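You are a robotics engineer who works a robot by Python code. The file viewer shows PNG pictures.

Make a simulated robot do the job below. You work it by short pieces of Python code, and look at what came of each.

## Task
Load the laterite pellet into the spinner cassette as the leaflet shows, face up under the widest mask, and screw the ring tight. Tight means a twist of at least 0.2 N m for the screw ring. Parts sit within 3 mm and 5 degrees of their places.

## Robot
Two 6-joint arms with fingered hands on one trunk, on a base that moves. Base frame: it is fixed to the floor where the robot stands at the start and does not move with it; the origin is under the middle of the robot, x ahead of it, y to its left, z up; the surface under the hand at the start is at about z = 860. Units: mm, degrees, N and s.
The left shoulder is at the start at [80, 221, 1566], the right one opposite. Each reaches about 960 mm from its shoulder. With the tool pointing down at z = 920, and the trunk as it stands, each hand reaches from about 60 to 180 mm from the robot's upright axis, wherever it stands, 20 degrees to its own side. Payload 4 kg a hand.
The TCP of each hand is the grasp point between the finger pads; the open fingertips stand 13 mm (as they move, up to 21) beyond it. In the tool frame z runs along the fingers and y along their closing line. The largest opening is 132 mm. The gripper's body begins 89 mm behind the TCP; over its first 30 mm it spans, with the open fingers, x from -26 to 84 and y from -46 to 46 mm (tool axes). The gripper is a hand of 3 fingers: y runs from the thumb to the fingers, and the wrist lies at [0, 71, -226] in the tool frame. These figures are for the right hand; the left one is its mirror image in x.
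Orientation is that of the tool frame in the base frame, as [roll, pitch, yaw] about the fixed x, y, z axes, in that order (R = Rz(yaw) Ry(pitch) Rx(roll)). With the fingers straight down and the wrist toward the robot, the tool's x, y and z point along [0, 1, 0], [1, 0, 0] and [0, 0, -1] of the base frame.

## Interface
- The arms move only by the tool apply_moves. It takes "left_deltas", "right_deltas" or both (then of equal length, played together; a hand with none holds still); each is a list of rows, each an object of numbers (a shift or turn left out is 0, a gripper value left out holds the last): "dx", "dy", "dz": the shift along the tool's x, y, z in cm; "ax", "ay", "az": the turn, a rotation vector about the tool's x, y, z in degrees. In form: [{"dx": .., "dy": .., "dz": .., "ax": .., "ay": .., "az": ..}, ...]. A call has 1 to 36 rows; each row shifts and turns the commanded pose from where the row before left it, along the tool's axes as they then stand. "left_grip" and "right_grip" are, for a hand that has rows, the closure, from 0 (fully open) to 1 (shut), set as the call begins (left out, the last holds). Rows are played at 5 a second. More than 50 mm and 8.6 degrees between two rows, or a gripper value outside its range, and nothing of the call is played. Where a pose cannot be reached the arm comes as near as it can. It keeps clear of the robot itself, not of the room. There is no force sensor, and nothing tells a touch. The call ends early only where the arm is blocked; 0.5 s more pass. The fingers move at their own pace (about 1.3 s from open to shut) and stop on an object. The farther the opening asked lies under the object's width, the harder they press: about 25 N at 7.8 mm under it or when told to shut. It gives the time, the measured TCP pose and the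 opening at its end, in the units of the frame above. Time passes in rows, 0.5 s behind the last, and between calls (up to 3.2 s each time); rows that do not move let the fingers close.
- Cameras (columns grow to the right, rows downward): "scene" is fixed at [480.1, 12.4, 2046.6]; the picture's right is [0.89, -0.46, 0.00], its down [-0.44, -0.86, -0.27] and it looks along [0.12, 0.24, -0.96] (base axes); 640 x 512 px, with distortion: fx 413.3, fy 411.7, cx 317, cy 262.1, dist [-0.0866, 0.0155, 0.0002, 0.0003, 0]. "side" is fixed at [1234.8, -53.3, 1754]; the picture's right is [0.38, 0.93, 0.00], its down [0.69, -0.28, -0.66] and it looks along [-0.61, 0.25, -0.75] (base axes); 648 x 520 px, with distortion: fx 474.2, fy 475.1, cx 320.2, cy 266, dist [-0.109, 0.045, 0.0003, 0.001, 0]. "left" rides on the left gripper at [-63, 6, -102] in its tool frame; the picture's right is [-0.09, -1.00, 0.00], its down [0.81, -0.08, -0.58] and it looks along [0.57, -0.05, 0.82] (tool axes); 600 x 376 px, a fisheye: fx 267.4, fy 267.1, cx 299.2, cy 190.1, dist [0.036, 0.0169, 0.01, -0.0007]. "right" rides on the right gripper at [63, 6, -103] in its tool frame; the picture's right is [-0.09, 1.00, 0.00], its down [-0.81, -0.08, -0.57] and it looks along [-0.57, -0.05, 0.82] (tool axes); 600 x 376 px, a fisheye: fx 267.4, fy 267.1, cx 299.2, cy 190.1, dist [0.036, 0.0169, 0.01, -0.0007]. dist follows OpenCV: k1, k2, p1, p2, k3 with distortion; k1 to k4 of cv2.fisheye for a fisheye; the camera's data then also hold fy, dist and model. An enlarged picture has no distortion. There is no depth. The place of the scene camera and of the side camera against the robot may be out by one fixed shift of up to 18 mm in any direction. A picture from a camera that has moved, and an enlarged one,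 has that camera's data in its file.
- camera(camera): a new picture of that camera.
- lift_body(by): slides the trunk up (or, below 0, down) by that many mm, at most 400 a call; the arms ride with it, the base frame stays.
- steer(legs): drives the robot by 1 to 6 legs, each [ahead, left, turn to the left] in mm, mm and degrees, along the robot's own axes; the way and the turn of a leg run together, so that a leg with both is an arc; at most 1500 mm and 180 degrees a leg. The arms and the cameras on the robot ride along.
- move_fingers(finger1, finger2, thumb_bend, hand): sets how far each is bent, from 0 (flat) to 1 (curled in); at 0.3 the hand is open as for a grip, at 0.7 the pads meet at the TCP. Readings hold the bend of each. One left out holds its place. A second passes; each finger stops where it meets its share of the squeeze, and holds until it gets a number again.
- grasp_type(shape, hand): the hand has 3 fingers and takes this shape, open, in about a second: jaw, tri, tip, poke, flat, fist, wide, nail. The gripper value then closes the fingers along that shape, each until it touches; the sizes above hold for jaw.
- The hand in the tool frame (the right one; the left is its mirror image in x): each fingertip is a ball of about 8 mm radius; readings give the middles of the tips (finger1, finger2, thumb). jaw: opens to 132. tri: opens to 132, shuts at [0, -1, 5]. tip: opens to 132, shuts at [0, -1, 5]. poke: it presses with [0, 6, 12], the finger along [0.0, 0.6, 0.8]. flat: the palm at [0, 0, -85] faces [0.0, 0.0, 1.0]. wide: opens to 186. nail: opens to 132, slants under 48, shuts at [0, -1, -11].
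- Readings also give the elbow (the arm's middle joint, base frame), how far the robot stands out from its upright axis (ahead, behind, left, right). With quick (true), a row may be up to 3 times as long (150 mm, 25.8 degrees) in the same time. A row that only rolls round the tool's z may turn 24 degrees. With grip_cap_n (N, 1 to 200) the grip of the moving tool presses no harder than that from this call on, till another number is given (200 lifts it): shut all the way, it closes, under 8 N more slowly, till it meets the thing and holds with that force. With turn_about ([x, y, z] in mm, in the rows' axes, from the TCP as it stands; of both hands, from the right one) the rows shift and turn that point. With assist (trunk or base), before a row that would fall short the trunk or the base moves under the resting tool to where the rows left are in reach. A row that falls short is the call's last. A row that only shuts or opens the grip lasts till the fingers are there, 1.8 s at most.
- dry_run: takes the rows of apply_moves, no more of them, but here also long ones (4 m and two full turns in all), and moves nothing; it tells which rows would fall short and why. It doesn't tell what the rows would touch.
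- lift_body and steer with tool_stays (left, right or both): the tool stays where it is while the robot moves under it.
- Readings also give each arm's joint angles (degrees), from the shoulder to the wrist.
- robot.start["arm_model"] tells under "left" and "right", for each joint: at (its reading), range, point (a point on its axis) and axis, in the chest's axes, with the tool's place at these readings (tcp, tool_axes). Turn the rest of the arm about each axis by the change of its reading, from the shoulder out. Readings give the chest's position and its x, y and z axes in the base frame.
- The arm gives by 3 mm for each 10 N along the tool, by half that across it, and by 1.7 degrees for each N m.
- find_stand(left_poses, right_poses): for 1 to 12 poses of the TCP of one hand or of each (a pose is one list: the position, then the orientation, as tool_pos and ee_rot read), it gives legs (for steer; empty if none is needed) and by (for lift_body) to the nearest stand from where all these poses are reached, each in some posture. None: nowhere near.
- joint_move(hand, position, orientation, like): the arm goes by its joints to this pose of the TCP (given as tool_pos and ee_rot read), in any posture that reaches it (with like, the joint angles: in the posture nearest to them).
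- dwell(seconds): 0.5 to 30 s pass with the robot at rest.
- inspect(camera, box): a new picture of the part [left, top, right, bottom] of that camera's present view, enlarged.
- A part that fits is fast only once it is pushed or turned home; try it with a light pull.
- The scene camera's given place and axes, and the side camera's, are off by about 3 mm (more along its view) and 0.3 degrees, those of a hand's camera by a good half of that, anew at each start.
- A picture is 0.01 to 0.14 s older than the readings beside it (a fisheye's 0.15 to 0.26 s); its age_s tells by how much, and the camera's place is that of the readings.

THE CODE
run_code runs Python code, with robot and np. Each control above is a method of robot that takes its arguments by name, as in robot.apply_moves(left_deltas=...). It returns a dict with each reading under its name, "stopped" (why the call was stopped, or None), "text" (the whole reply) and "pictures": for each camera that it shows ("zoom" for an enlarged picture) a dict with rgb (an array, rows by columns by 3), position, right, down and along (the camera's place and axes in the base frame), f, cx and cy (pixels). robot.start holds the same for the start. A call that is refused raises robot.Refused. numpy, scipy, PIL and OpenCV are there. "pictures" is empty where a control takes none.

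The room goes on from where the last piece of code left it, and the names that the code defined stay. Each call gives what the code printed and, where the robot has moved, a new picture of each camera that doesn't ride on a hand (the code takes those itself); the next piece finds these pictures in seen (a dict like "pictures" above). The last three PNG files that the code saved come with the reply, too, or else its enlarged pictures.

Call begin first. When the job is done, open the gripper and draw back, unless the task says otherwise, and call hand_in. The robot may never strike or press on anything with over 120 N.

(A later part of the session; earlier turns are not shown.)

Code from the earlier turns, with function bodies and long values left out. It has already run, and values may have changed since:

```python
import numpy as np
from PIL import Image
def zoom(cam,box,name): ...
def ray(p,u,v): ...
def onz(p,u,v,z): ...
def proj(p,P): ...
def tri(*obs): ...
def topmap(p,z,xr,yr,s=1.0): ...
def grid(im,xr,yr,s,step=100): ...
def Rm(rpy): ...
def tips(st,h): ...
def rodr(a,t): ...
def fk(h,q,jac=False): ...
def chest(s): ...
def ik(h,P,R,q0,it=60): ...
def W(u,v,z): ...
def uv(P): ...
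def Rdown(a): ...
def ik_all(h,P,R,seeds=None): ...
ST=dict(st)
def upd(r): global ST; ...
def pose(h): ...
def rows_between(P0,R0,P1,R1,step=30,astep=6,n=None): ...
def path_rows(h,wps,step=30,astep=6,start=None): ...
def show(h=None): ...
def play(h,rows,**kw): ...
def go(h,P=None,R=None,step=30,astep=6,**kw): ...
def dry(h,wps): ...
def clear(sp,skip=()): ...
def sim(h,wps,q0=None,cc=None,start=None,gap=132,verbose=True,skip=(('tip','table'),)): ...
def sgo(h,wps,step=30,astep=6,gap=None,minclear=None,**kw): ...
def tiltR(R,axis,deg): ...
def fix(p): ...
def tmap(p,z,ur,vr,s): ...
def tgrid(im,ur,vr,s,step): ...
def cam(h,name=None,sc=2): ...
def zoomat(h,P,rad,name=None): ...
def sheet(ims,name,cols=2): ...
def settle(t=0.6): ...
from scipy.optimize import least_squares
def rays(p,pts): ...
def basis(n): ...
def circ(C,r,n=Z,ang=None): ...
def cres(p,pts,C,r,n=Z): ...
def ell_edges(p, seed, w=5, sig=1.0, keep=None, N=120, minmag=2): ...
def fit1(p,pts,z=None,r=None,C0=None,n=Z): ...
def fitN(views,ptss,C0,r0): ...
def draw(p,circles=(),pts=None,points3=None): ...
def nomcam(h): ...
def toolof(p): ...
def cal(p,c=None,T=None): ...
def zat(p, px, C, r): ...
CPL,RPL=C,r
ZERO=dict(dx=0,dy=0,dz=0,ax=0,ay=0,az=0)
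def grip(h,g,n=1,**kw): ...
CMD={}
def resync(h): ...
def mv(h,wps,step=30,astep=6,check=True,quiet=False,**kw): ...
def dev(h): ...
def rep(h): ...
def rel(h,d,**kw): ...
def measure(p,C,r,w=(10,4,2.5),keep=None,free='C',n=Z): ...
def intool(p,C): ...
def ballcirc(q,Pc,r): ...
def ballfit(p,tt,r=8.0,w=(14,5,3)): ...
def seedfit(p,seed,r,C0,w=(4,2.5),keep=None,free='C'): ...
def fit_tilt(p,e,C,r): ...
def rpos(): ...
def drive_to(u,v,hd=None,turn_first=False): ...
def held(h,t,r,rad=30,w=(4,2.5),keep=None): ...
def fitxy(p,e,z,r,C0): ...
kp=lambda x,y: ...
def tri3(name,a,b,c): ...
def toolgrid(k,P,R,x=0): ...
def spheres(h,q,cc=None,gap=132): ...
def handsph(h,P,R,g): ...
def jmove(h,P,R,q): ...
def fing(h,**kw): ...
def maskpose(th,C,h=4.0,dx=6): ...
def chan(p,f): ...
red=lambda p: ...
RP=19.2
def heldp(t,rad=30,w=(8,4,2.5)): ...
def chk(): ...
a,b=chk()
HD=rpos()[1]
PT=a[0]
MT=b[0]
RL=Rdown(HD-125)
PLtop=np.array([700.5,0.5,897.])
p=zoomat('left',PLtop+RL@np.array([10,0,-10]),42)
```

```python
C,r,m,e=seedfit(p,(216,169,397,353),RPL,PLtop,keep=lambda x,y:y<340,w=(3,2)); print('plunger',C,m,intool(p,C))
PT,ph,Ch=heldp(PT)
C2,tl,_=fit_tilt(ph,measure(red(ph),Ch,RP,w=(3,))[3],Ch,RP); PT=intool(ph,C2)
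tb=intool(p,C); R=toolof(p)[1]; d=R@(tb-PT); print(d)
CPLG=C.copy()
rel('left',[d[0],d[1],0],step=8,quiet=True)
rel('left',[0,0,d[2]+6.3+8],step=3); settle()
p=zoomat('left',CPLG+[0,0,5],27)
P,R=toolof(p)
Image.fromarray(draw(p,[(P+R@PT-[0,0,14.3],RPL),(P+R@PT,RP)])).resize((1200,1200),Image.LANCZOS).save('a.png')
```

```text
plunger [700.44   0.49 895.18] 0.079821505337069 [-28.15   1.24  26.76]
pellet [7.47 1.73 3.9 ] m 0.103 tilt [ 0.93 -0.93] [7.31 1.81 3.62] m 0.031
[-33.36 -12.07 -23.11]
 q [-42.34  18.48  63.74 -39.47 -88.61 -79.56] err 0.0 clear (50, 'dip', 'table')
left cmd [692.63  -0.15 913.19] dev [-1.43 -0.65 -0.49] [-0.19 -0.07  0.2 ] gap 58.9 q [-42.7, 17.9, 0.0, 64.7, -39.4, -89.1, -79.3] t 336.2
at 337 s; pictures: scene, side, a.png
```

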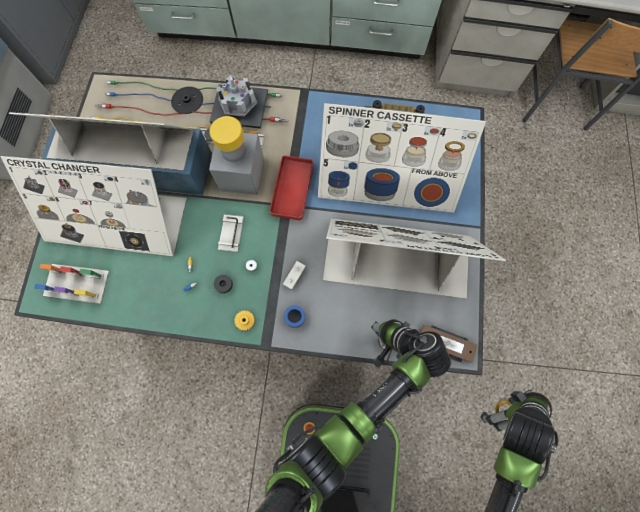

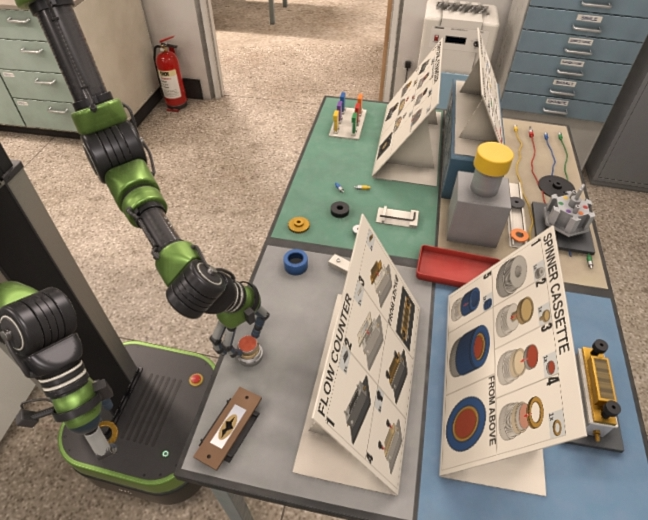

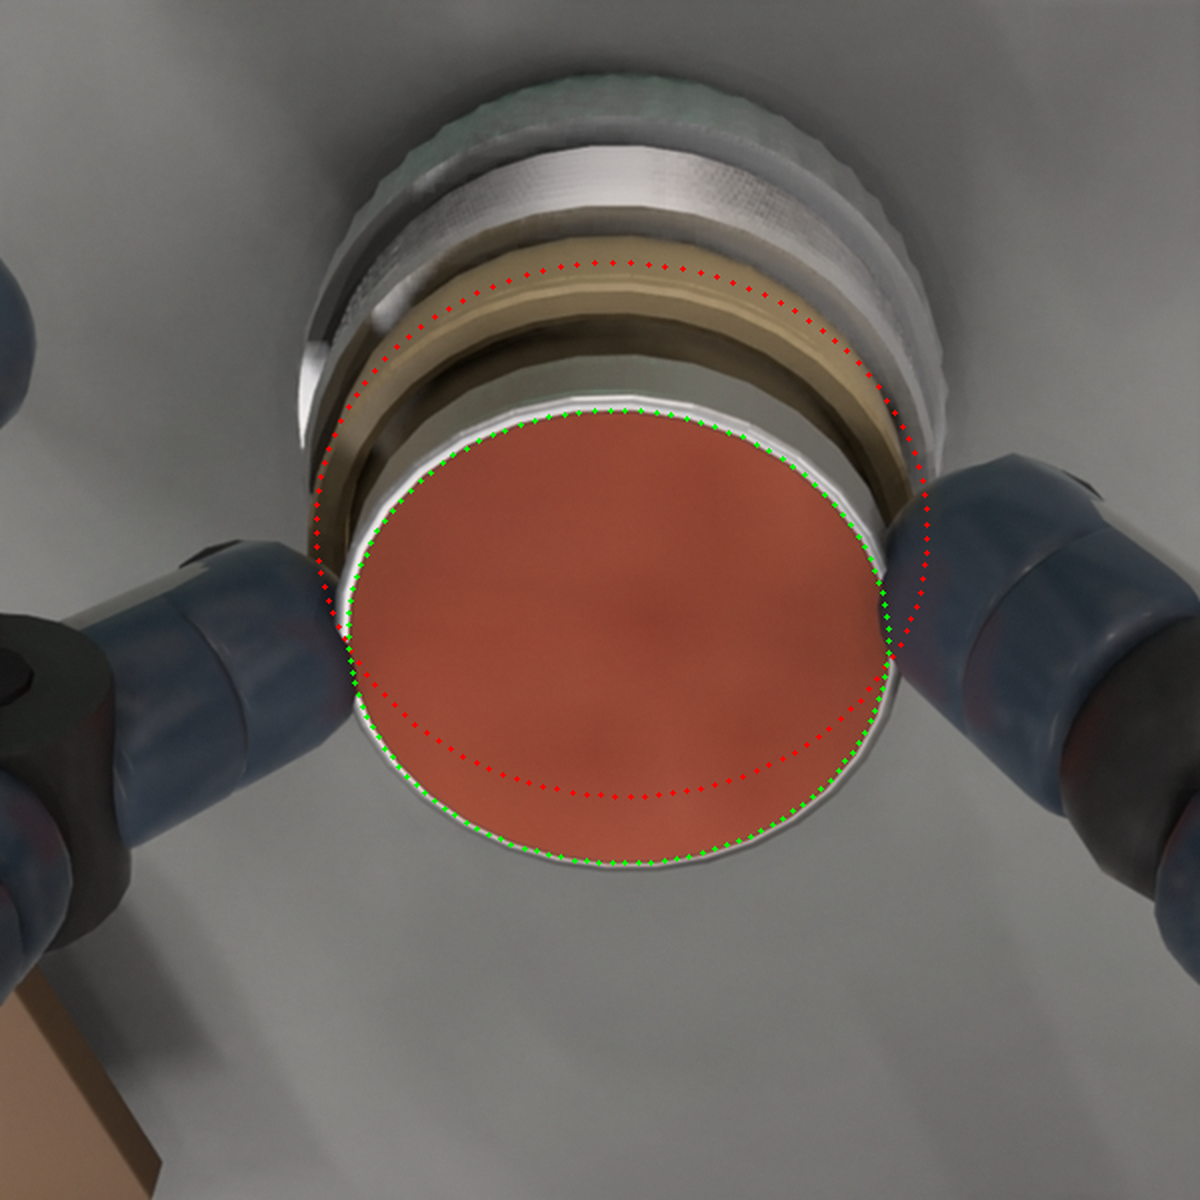

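```python
ps=zoomat('side',CPLG+[0,0,5],30)
P,R=toolof(p); Cpe=P+R@PT
Cs_,r_,m,es=measure(red(ps),Cpe,RP,w=(14,5,2.5),free='r'); print(Cs_,r_,m,Cs_-Cpe)
im=draw(ps,[(Cs_,RP),(Cs_-[0,0,14.3],RPL)])
c=proj(ps,Cs_)[0].astype(int)
a=ps['rgb'][c[1]-100:c[1]+140,c[0]-120:c[0]+120]; b=im[c[1]-100:c[1]+140,c[0]-120:c[0]+120]
print(c-[120,100])
Image.fromarray(a).resize((960,960),Image.LANCZOS).save('a.png');Image.fromarray(b).resize((960,960),Image.LANCZOS).save('b.png')
```

```text
[699.39   1.16 908.44] 18.874476107144957 0.11757626410103228 [0.35 0.53 0.  ]
[204 141]
at 337 s; pictures: a.png, b.png
```

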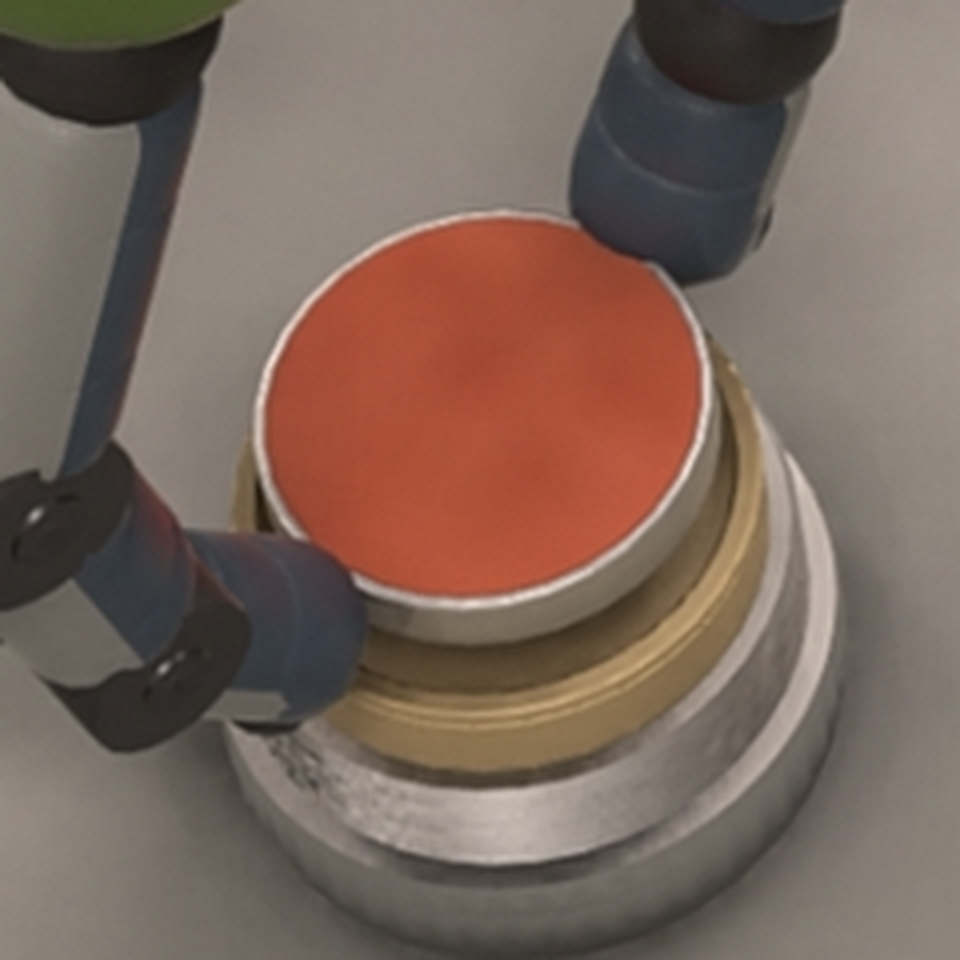

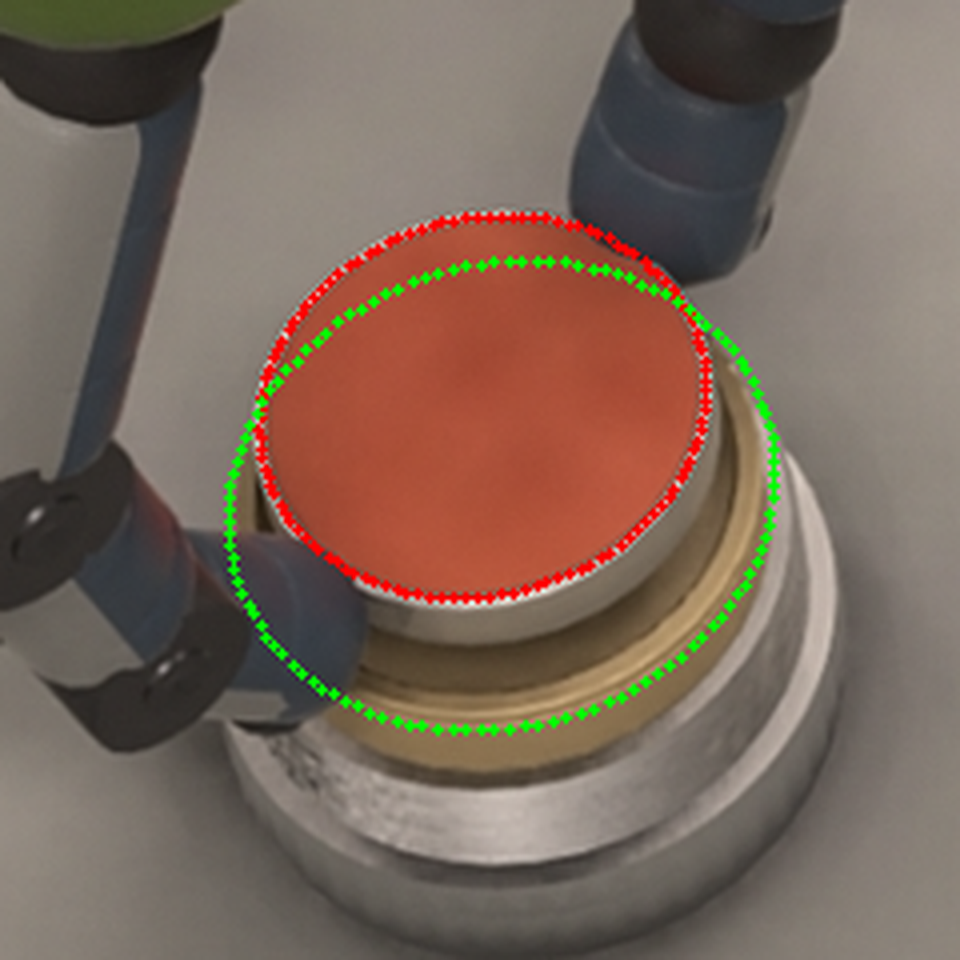

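```python
rel('left',CMD['left'][1]@[0.45,0.25,0],quiet=True)
ims=[]
for dz in (1.5,1.0,1.0):
    rel('left',[0,0,-dz],quiet=True); settle(0.5); rep('left'); t,ph,Ch=heldp(PT); print(ST['left_fingertips']); 
    if t[2]<PT[2]-0.6: break
ims.append(zoomat('left',CPLG+[0,0,5],27)); ims.append(zoomat('side',CPLG+[0,0,5],30))
r=upd(robot.apply_moves(left_deltas=[ZERO]*5,grip_cap_n=2.5)); print(ST['left_fingertips'])
t,ph,Ch=heldp(PT)
ims.append(zoomat('left',CPLG+[0,0,5],27)); ims.append(zoomat('side',CPLG+[0,0,5],30))
sheet(ims,'a.png')
```

```text
left cmd [693.14  -0.23 911.69] dev [-1.04  1.13 -0.99] [-0.28 -0.11  0.2 ] gap 58.7 q [-42.6, 18.1, 0.0, 64.2, -39.4, -88.8, -79.1] t 338.2
pellet [7.48 1.75 3.89] m 0.099 tilt [ 0.85 -0.89] [7.32 1.82 3.61] m 0.031
[[-11.9, 49.8, 4.5], [12.3, 28.5, 7.2], [0.5, -23.9, 5.5]]
left cmd [693.14  -0.23 910.69] dev [-1.14  0.93 -0.49] [-0.25 -0.2   0.2 ] gap 58.7 q [-42.6, 18.1, 0.0, 64.1, -39.3, -88.7, -79.1] t 339.1
pellet [7.44 1.77 3.82] m 0.102 tilt [ 0.83 -0.95] [7.3  1.84 3.58] m 0.036
[[-11.9, 49.8, 4.5], [12.3, 28.5, 7.2], [0.5, -23.9, 5.5]]
left cmd [693.14  -0.23 909.69] dev [-0.44 -0.07 -0.79] [-0.34 -0.23  0.1 ] gap 58.8 q [-42.6, 18.1, 0.0, 64.0, -39.3, -88.5, -79.0] t 340.1
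pellet [7.41 1.66 3.66] m 0.083 tilt [ 0.61 -0.66] [7.32 1.71 3.49] m 0.029
[[-11.9, 49.8, 4.5], [12.3, 28.5, 7.2], [0.5, -23.9, 5.5]]
[[-11.9, 49.8, 4.5], [12.0, 29.3, 6.8], [0.3, -22.9, 4.4]]
pellet [7.59 2.41 3.98] m 0.123 tilt [ 1.05 -1.05] [7.37 2.5  3.6 ] m 0.031
at 341 s; pictures: scene, side, a.png
```

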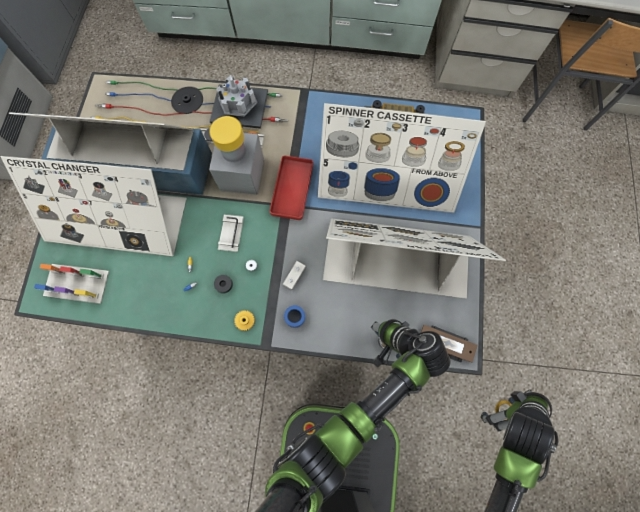

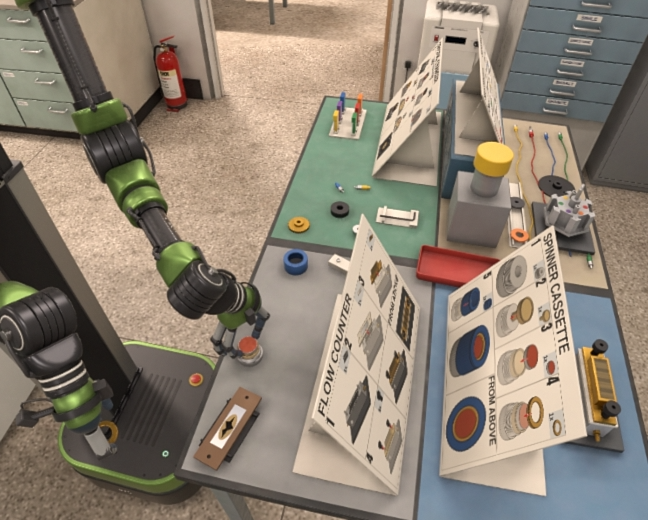

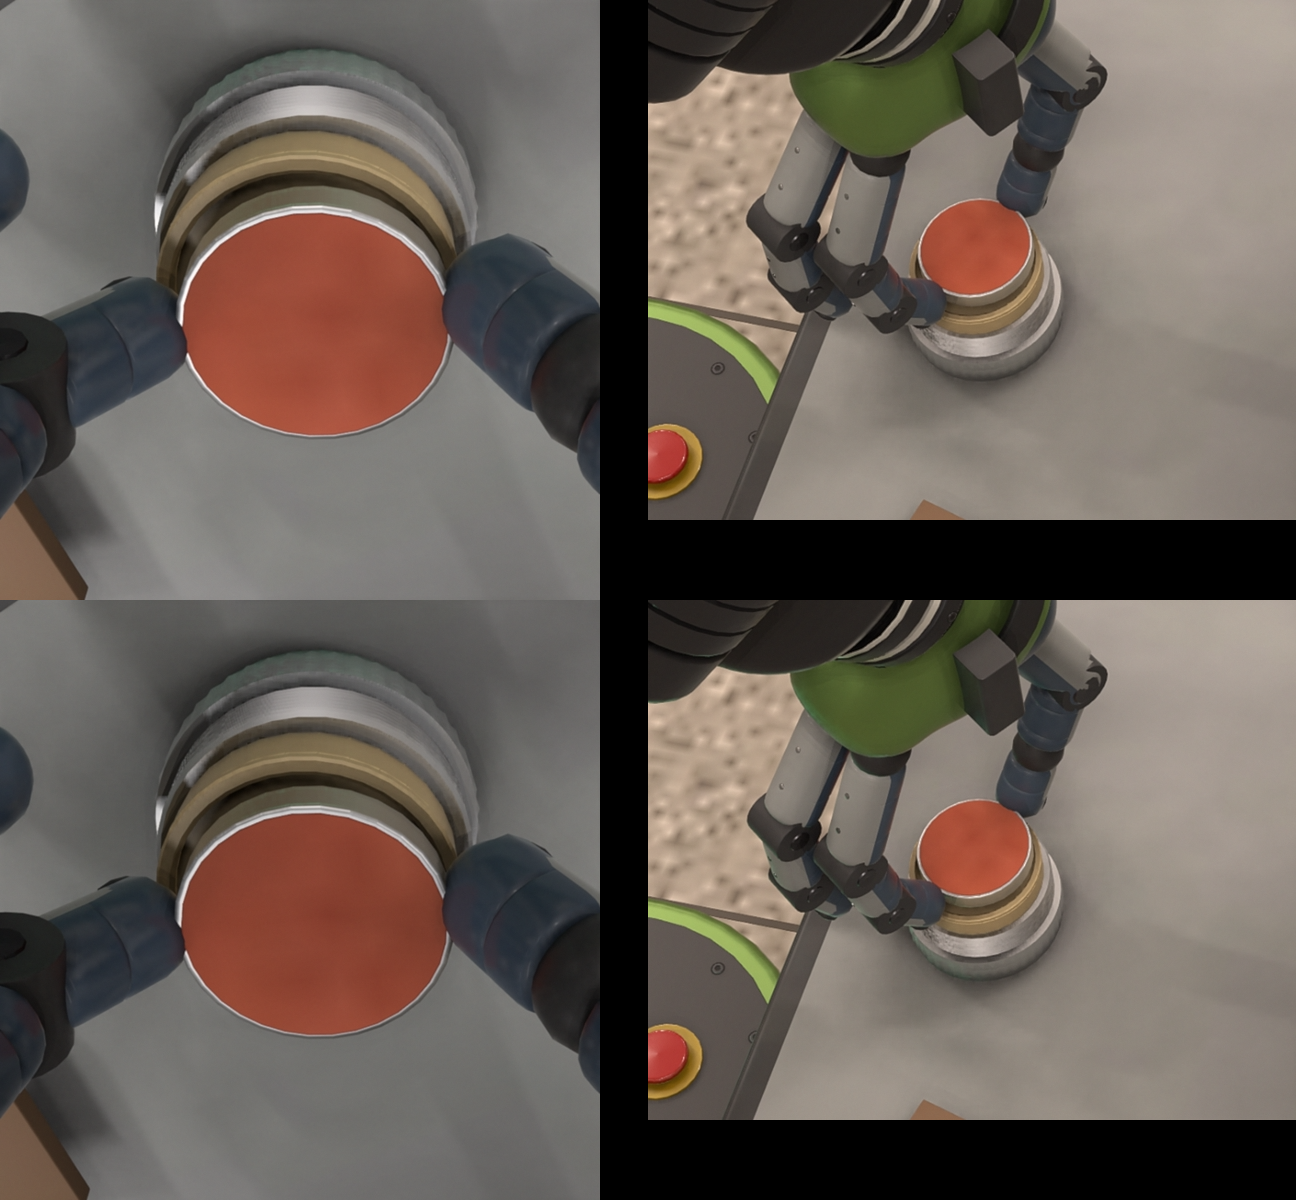

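```python
rel('left',[0,0,0.5],quiet=True)
fing('left',finger2=0.52,thumb_bend=0.55); settle(0.8)
pa=zoomat('left',CPLG+[0,0,5],27); sa=zoomat('side',CPLG+[0,0,5],30)
rel('left',[0,0,25],step=5,quiet=True)
rel('left',CMD['left'][1]@[45,0,0],step=12,quiet=True); settle()
pb=zoomat('left',CPLG+[0,0,5],27)
sheet([pa,sa,pb,zoomat('right',CPLG,40)],'a.png')
```

```text
gap 64.2 [0.45, 0.54, 0.58] [[-11.9, 49.8, 4.5], [11.5, 35.6, 5.0], [1.1, -28.9, 4.4]]
at 348 s; pictures: scene, side, a.png
```

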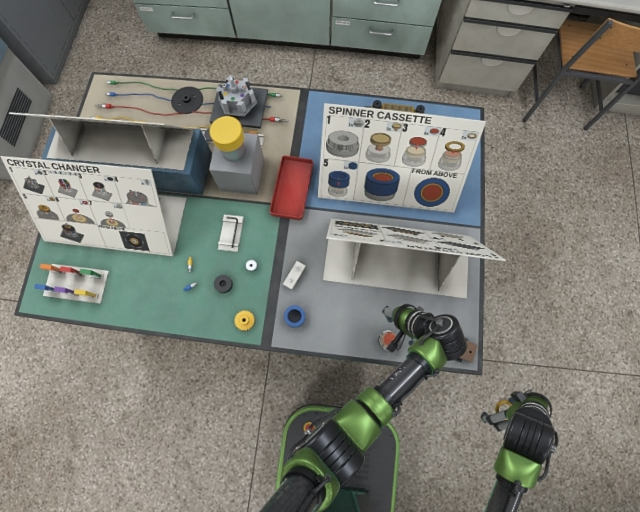

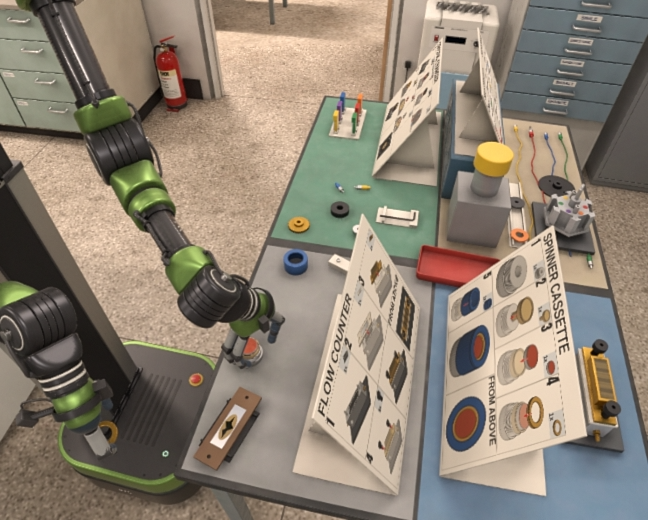

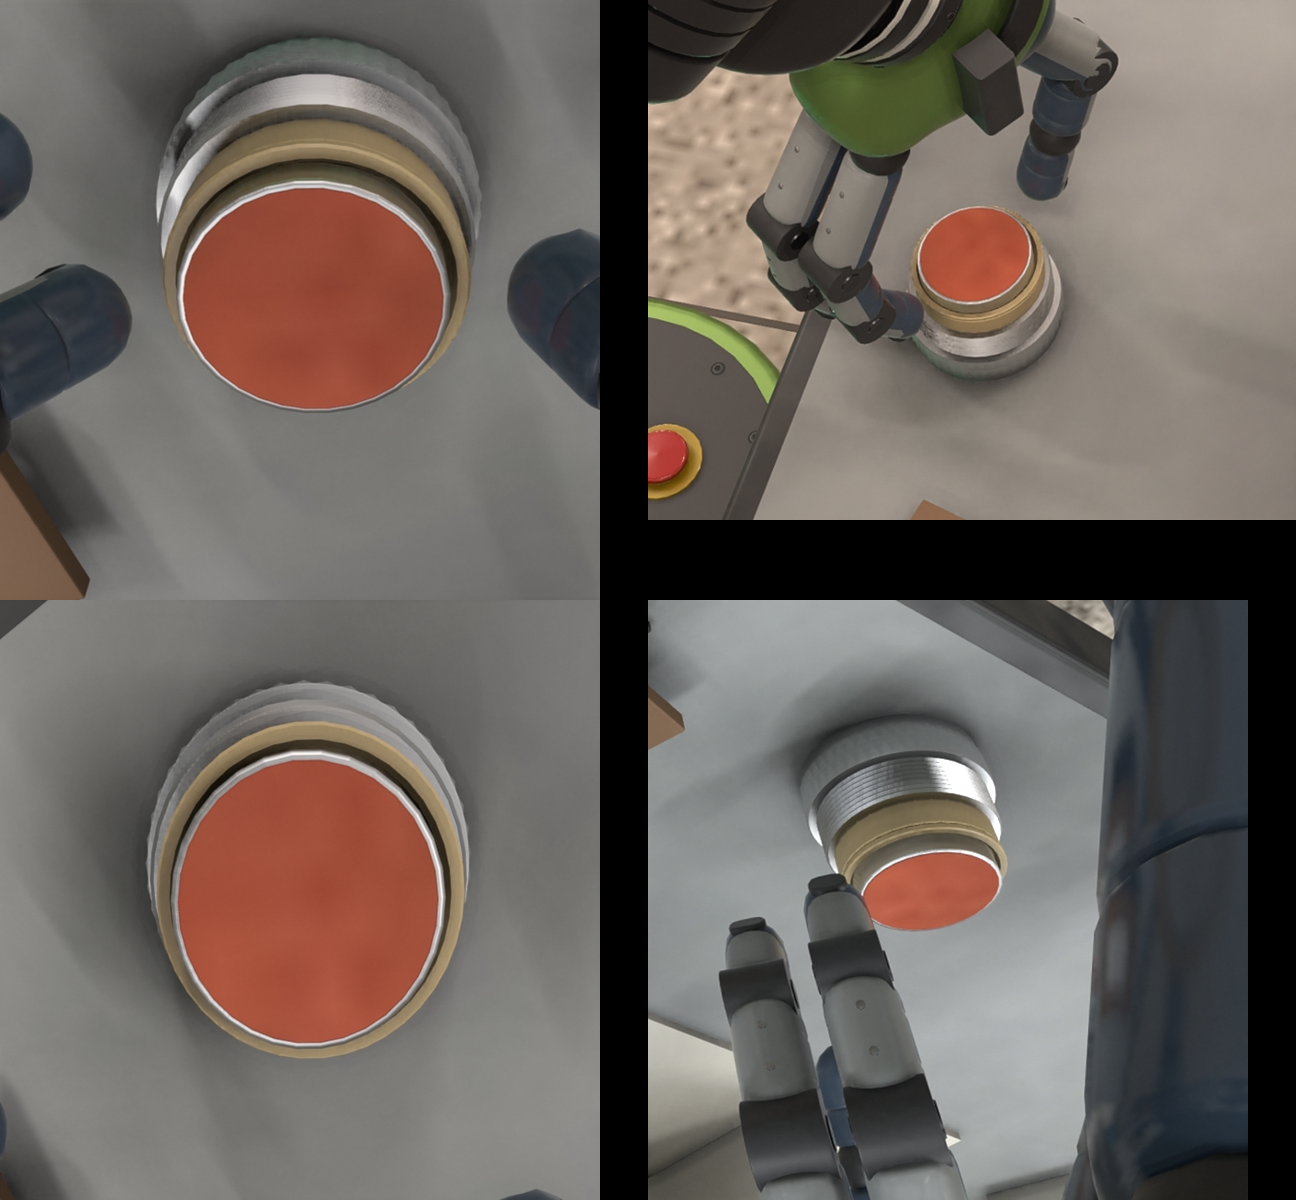

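```python
for pp in (pa,pb):
    C,r,m,e=measure(red(pp),CPLG+[0,0,5],RP,w=(25,6,2.5)); print('pellet',C,m,fit_tilt(pp,e,C,r))
Cq,r,m,e=seedfit(pb,(158,121,467,458),RPL,CPLG,w=(4,2)); print('plunger',Cq,m,fit_tilt(pb,e,Cq,r))
CPE=C.copy()
mv('left',[(CMD['left'][0]+[0,0,45],None),(W(330,300,1000),Rdown(HD-115))],step=25)
RR_=Rdown(HD+135)
mv('right',[(W(700,350,990),RR_),(CPE+[0,0,60],RR_)],step=20)
mv('right',[(CPE+[0,0,28]+RR_@np.array([-40,0,0])-RR_@np.r_[MT[:2],0],RR_)],step=12); settle()
p=zoomat('right',CPE+RR_@np.array([-12,0,-10]),44)
Image.fromarray(draw(p,[(CPE,RP)])).resize((1200,1200),Image.LANCZOS).save('a.png')
```

```text
pellet [700.06   0.81 901.87] 0.03887153077282335 (array([700.08,   0.8 , 901.84]), array([ 0.03, -0.2 ]), np.float64(0.027232337235995274))
pellet [698.51   0.58 902.13] 0.03318978553789087 (array([698.52,   0.55, 902.12]), array([ 0.21, -0.48]), np.float64(0.026475235475357906))
plunger [698.6    1.05 895.56] 0.023256141132140584 (array([698.61,   1.04, 895.62]), array([0.27, 0.01]), np.float64(0.02528323431589996))
 q [-41.77  24.53  65.99 -39.66 -94.62 -85.27] err 0.0 clear (68, 'tknuck', 'flow')
 q [ -17.95  -12.83  114.71  -39.6   -94.57 -103.16] err 0.0 clear (80, 'tknuck', 'flow')
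left cmd [ 441.45   63.41 1000.  ] dev [-0.15  0.89 -1.1 ] [-0.31 -0.07 -0.4 ] gap 68.2 q [-18.3, -13.2, 0.0, 115.2, -39.5, -94.6, -103.2] t 351.1
 q [ -16.53   -8.08  108.7   -35.01  -81.01 -118.87] err 0.0 clear (92, 'tip', 'brown')
 q [ -31.17    5.24   89.57  -38.83  -85.14 -103.69] err 0.0 clear (81, 'tip', 'brown')
right cmd [698.51   0.58 962.13] dev [-1.11  1.22  1.97] [ 0.03  0.41 -0.1 ] gap 44.4 q [-31.1, 4.6, 0.0, 91.0, -38.4, -85.6, -104.2] t 355.5
 q [-32.34  13.12  74.02 -39.6  -79.91 -97.86] err 0.0 clear (62, 'tknuck', 'flow')
right cmd [692.04  47.61 930.13] dev [-0.74  0.39 -0.23] [-0.07  0.39 -0.1 ] gap 44.4 q [-32.2, 12.4, 0.0, 75.7, -39.1, -80.4, -98.5] t 357.1
at 358 s; pictures: scene, side, a.png
```

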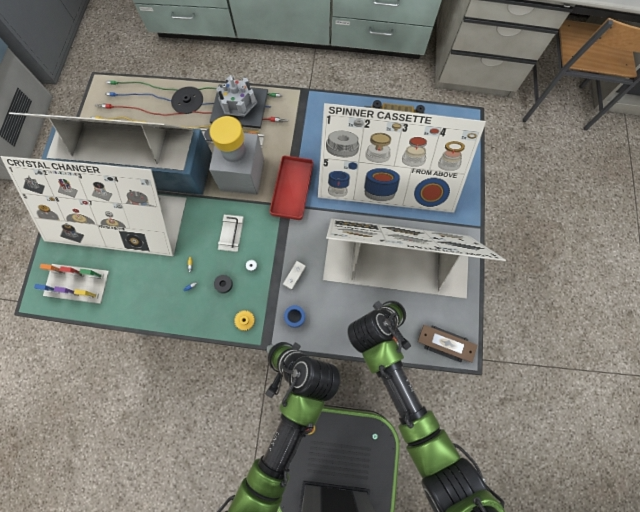

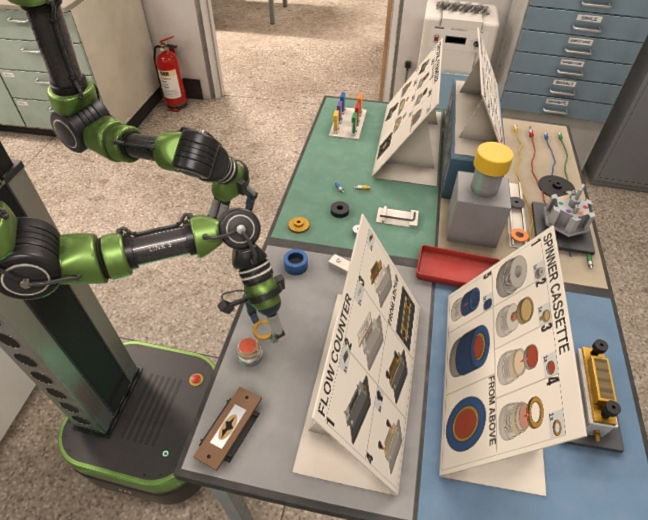

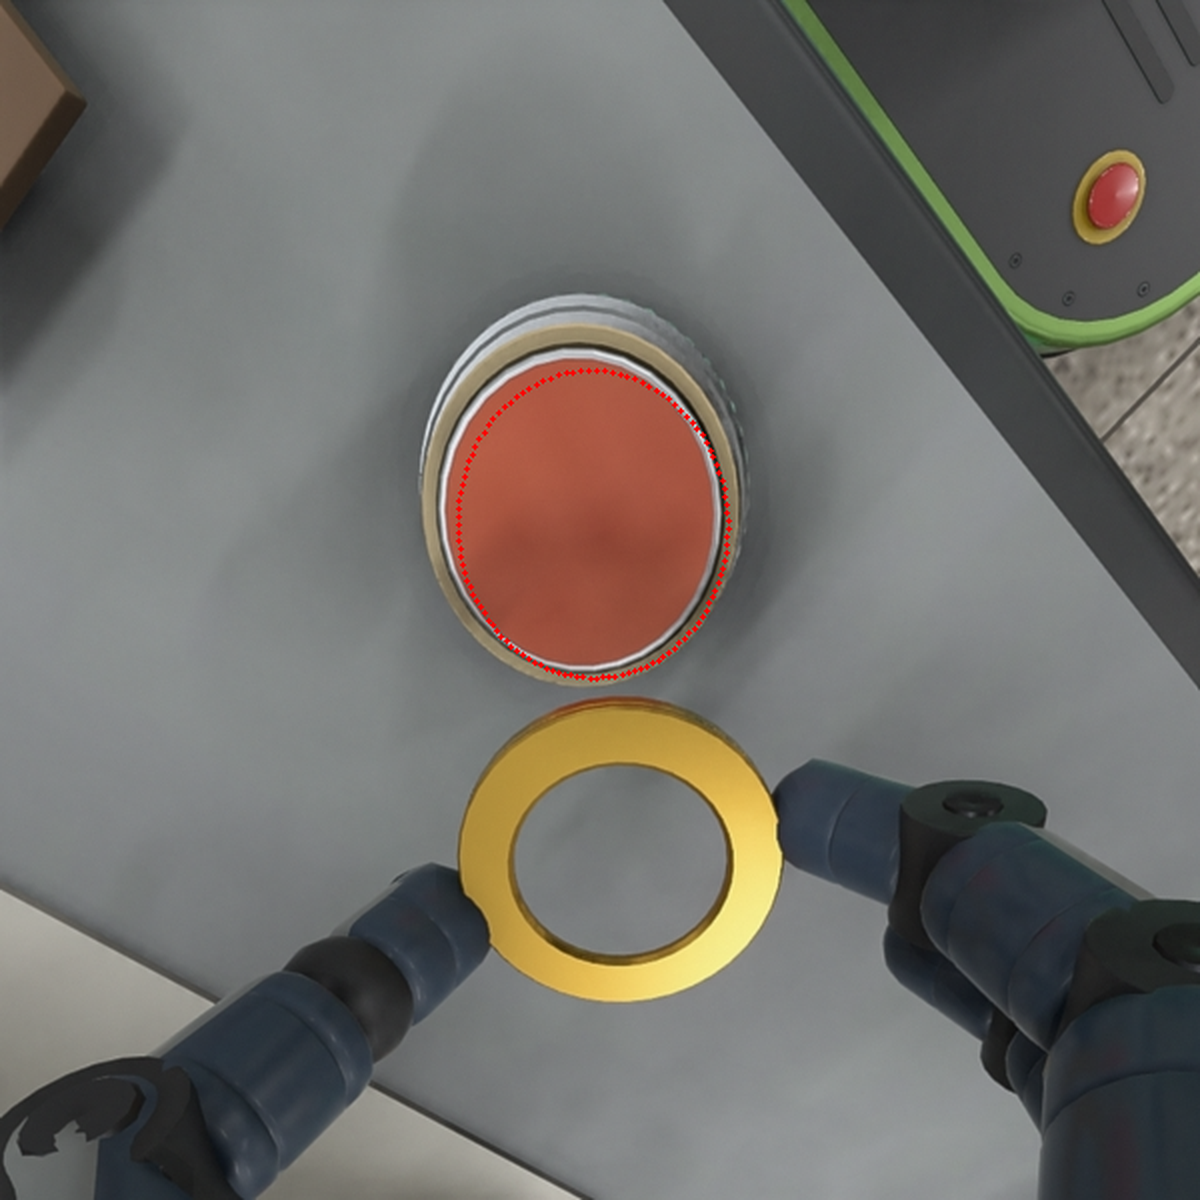

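```python
C,r,m,e=measure(red(p),CPE,RP,w=(12,5,2.5)); print('pellet',C,m,intool(p,C)); CPE=C.copy(); tb=intool(p,C)
Cq,r,m,e=seedfit(p,(211,162,370,343),23.4,CPE-[0,0,4.5],w=(3,2)); print('plunger',Cq,m,intool(p,Cq))
MT,ph,Ch=held('right',[7.4,2.2,2.6],16.45,rad=26,w=(3,2))
d=toolof(p)[1]@(tb-MT); print(d)
rel('right',[d[0],d[1],0],step=8,quiet=True)
rel('right',[0,0,d[2]+5.3+5],step=3); settle()
p=zoomat('right',CPE+[0,0,5],27); P,R=toolof(p)
Image.fromarray(draw(p,[(P+R@MT-[0,0,10.3],RP),(P+R@MT,16.45)])).resize((1200,1200),Image.LANCZOS).save('a.png')
def crop(ps,C,hw=110,sc=4):
    c=proj(cal(ps),C)[0].astype(int); return np.array(Image.fromarray(ps['rgb'][max(0,c[1]-hw):c[1]+hw,max(0,c[0]-hw):c[0]+hw]).resize((2*hw*sc,2*hw*sc),Image.LANCZOS))
ps=zoomat('side',CPE,30); Image.fromarray(crop(ps,CPE)).save('b.png')
pl=zoomat('left',CPE,40,'c.png')
```

```text
pellet [700.53  -0.61 899.83] 0.056600226048374225 [49.37  0.03 30.09]
plunger [700.48  -0.35 895.48] 0.06319658133397965 [49.11  0.01 34.44]
held [7.69 2.1  2.42] m 0.038 tilt [-0.17 -0.73] [7.55 2.11 2.75] m 0.024
[  9.43 -40.62 -27.71]
 q [-30.75   7.05  79.12 -39.58 -78.15 -98.47] err 0.0 clear (50, 'dip', 'table')
right cmd [701.47   6.99 912.72] dev [-1.17  0.01  2.78] [-0.39 -0.07 -0.1 ] gap 44.4 q [-31.1, 6.4, 0.0, 80.6, -39.5, -79.0, -98.8] t 360.8
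at 361 s; pictures: scene, side, a.png, b.png, c.png
```

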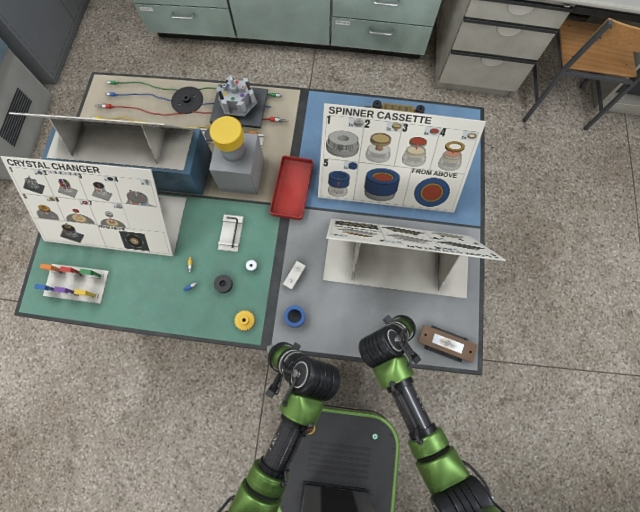

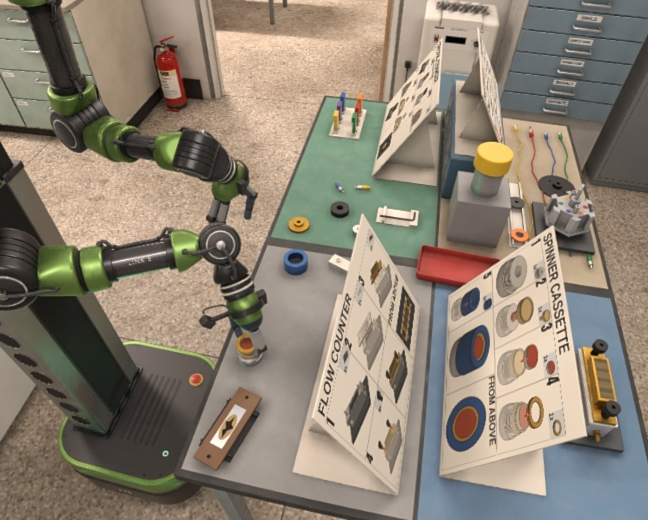

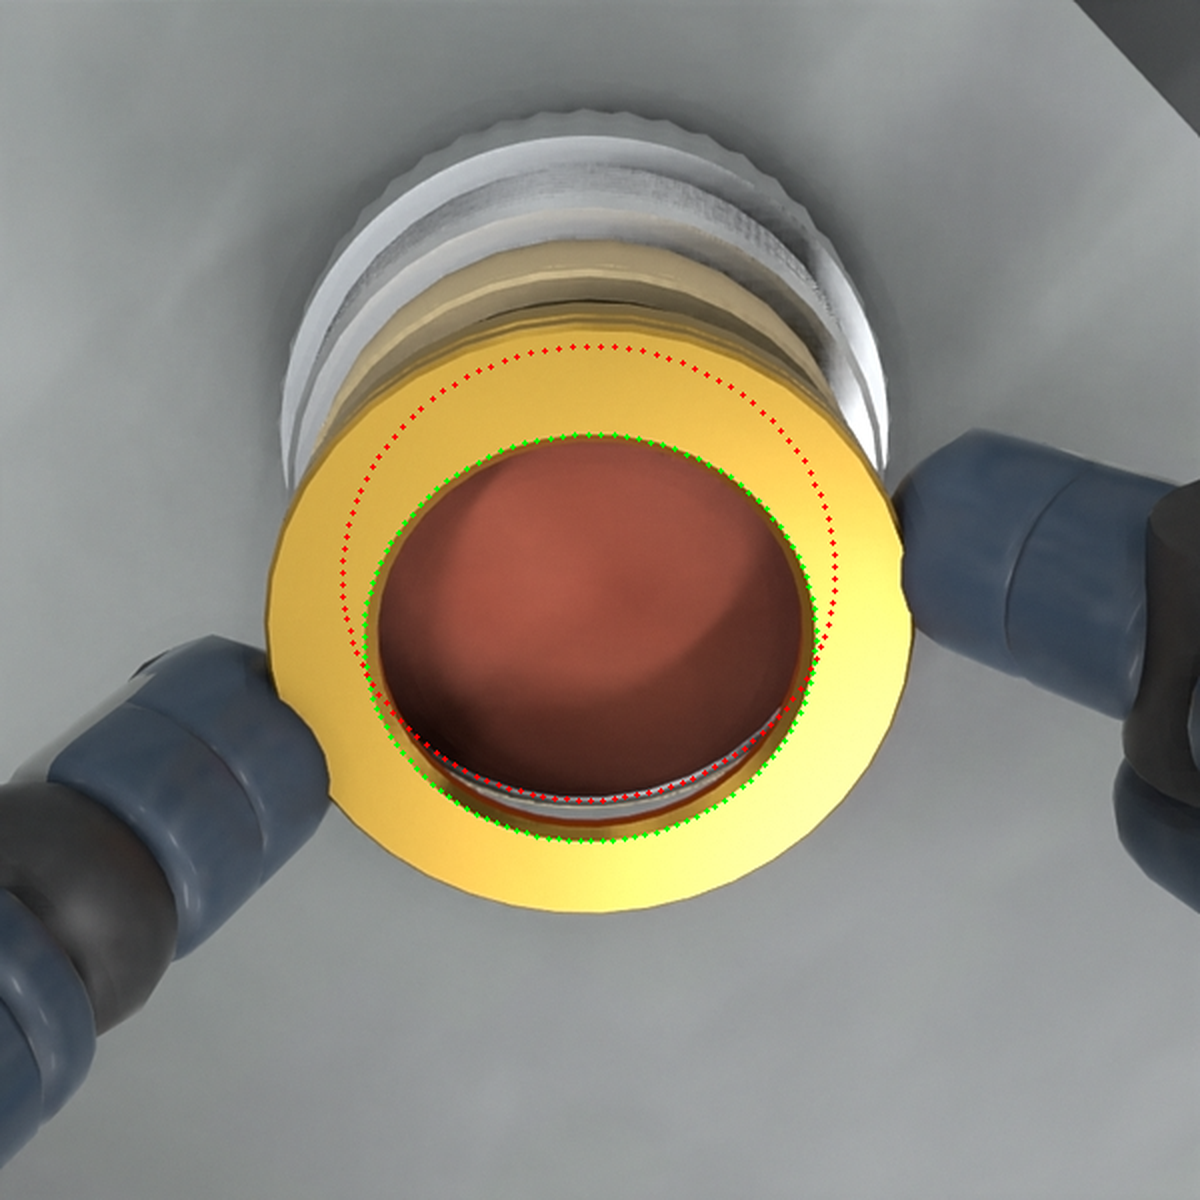

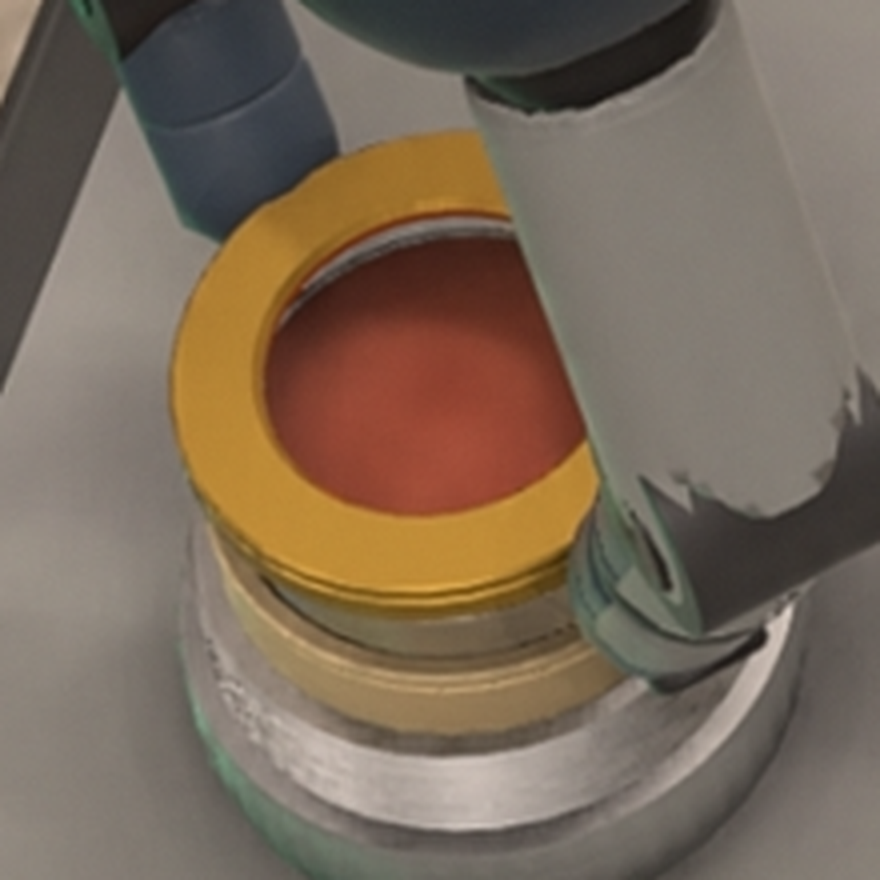

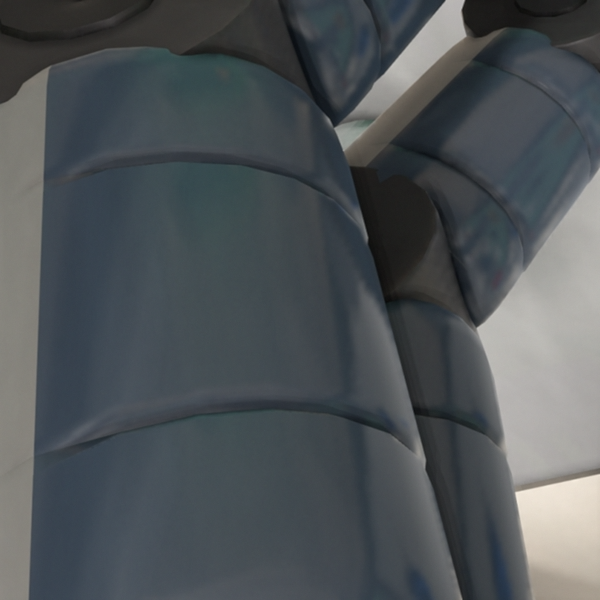

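```python
P,R=toolof(p)
Cm,r,m,e=measure(p,P+R@MT,16.45,w=(3,2)); print(intool(p,Cm),m)
# side camera: locate the mask by its outer top edge
ps2=ps; c=proj(ps,CPE)[0].astype(int); ox,oy=c[0]-110,c[1]-110
def sc(x,y): return ((x+0.5)/4-0.5+ox,(y+0.5)/4-0.5+oy)
pts=[sc(*t) for t in [(172,372),(178,430),(205,495),(260,552),(340,585),(420,591),(500,577),(560,550),(190,290),(215,245),(350,152),(410,134),(460,130)]]
Cms,rms,m=fit1(ps,pts,z=Cm[2]); print('side mask',Cms,rms,m)
pp=[sc(*t) for t in [(290,318),(330,280),(380,250),(430,238),(480,235),(510,238)]]
er=ell_edges(red(p),proj(cal(p),circ(Cm-[0,0,11],RP)),7,keep=lambda x,y:y>380 and 235<x<365)
pl_s=[sc(*t) for t in [(225,572),(260,620),(330,665),(400,680),(470,680),(540,668)]]
epl=ell_edges(p,proj(cal(p),circ(Cm-[0,0,15.5],23.4)),5,keep=lambda x,y:y<170 and 215<x<375)
def f(x):
    return np.r_[cres(cal(p),er,Cm+x,RP),cres(ps,pp,Cms+x,18.9)*2]
s=least_squares(f,[0,0,-10.3],loss='soft_l1',f_scale=0.1); print('pellet rel mask',s.x,'tool',s.x@R,np.abs(s.fun).mean())
print('plunger arc only',fit1(p,epl,r=23.4,C0=Cm-[0,0,15])[0]-Cm,len(epl))
for dz in (-9,-10,-11,-12):
    print(dz,(fitxy(p,er,Cm[2]+dz,RP,Cm)[0]-Cm)@R,(fitxy(p,epl,Cm[2]+dz-4.4,23.4,Cm)[0]-Cm)@R,(fitxy(ps,pp,Cms[2]+dz,18.9,Cms)[0]-Cms)@R)
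Image.fromarray(draw(p,[],np.vstack([er,epl]))).save('a.png')
```

```text
[7.63 2.07 2.59] 0.039067220678195014
side mask [699.71   0.62 911.97] 23.202879838385083 0.08848412069234257
pellet rel mask [  0.12  -0.5  -10.12] tool [ 0.45 -0.03 10.12] 0.21023434171450692
plunger arc only [  0.11   3.36 -25.69] 5
-9 [ 1.22 -0.21  9.01] [-0.11  0.19 13.4 ] [-0.14 -0.92  9.  ]
-10 [ 0.57 -0.25 10.  ] [-0.38  0.12 14.4 ] [-0.33 -0.28 10.  ]
-11 [-0.08 -0.29 11.  ] [-0.65  0.05 15.4 ] [-0.53  0.37 11.  ]
-12 [-0.72 -0.33 12.  ] [-0.92 -0.03 16.39] [-0.73  1.01 12.  ]
at 361 s; pictures: a.png
```

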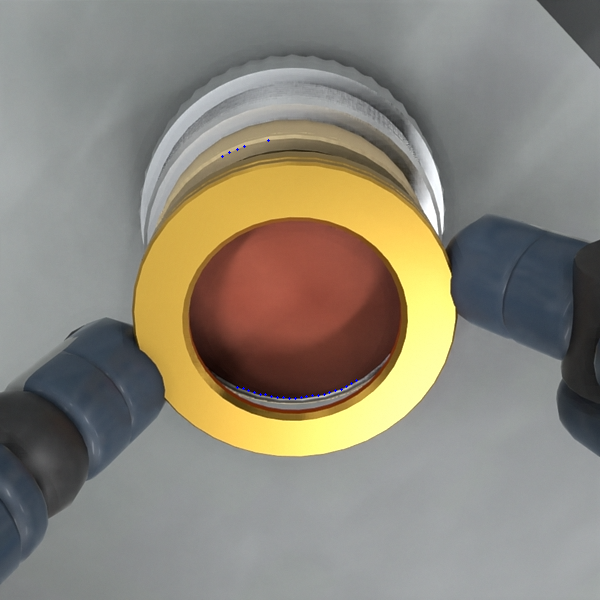

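```python
rel('right',CMD['right'][1]@[0.15,-0.1,0],quiet=True)
tot=0;ims=[]
for dz in (3.5,1.5,1.5,1.0,1.0,0.8):
    rel('right',[0,0,-dz],step=1.5,quiet=True); tot+=dz; settle(0.5); print(tot,dev('right'),ST['right_fingertips'])
    t,ph,Ch=held('right',MT,16.45,rad=26,w=(3,2)); ims.append(ph)
    if t[2]<MT[2]-0.5: print('touch'); break
ps=zoomat('side',CPE,30); Image.fromarray(crop(ps,CPE)).save('b.png')
sheet(ims[-4:],'a.png')
```

```text
3.5 (array([-1.29, -0.36,  1.78]), array([-0.39, -0.07, -0.  ])) [[11.9, 30.6, 7.1], [-11.8, 50.1, 5.2], [0.2, -26.6, 4.9]]
held [7.64 2.07 2.56] m 0.041 tilt [-0.53 -0.58] [7.53 2.09 2.8 ] m 0.023
5.0 (array([-2.19,  0.54,  1.88]), array([-0.39, -0.07, -0.  ])) [[11.9, 30.6, 7.1], [-11.8, 50.1, 5.2], [0.2, -26.6, 4.9]]
held [7.62 2.08 2.57] m 0.038 tilt [-0.52 -0.53] [7.52 2.1  2.79] m 0.026
6.5 (array([-0.69,  0.04,  0.78]), array([-0.39, -0.07, -0.  ])) [[11.9, 30.6, 7.1], [-11.8, 50.1, 5.2], [0.2, -26.6, 4.9]]
held [7.65 2.08 2.55] m 0.039 tilt [-0.55 -0.58] [7.55 2.1  2.78] m 0.020
7.5 (array([-1.09,  0.74,  2.28]), array([-0.39, -0.07, -0.  ])) [[11.9, 30.6, 7.1], [-11.8, 50.1, 5.2], [0.2, -26.6, 4.9]]
held [7.65 2.06 2.55] m 0.035 tilt [-0.58 -0.54] [7.56 2.08 2.77] m 0.020
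8.5 (array([-1.69,  0.44,  1.98]), array([-0.39, -0.07, -0.  ])) [[11.9, 30.6, 7.1], [-11.8, 50.1, 5.2], [0.2, -26.6, 4.9]]
held [7.53 1.98 2.69] m 0.036 tilt [-0.52  0.13] [7.57 2.01 2.59] m 0.030
9.3 (array([-0.29, -0.46,  3.08]), array([-0.41,  0.03, -0.1 ])) [[11.9, 30.6, 7.1], [-11.8, 50.1, 5.2], [0.2, -26.6, 4.9]]
held [7.63 2.06 2.03] m 0.036 tilt [-0.08 -0.36] [7.56 2.07 2.19] m 0.022
at 369 s; pictures: scene, side, b.png, a.png
```

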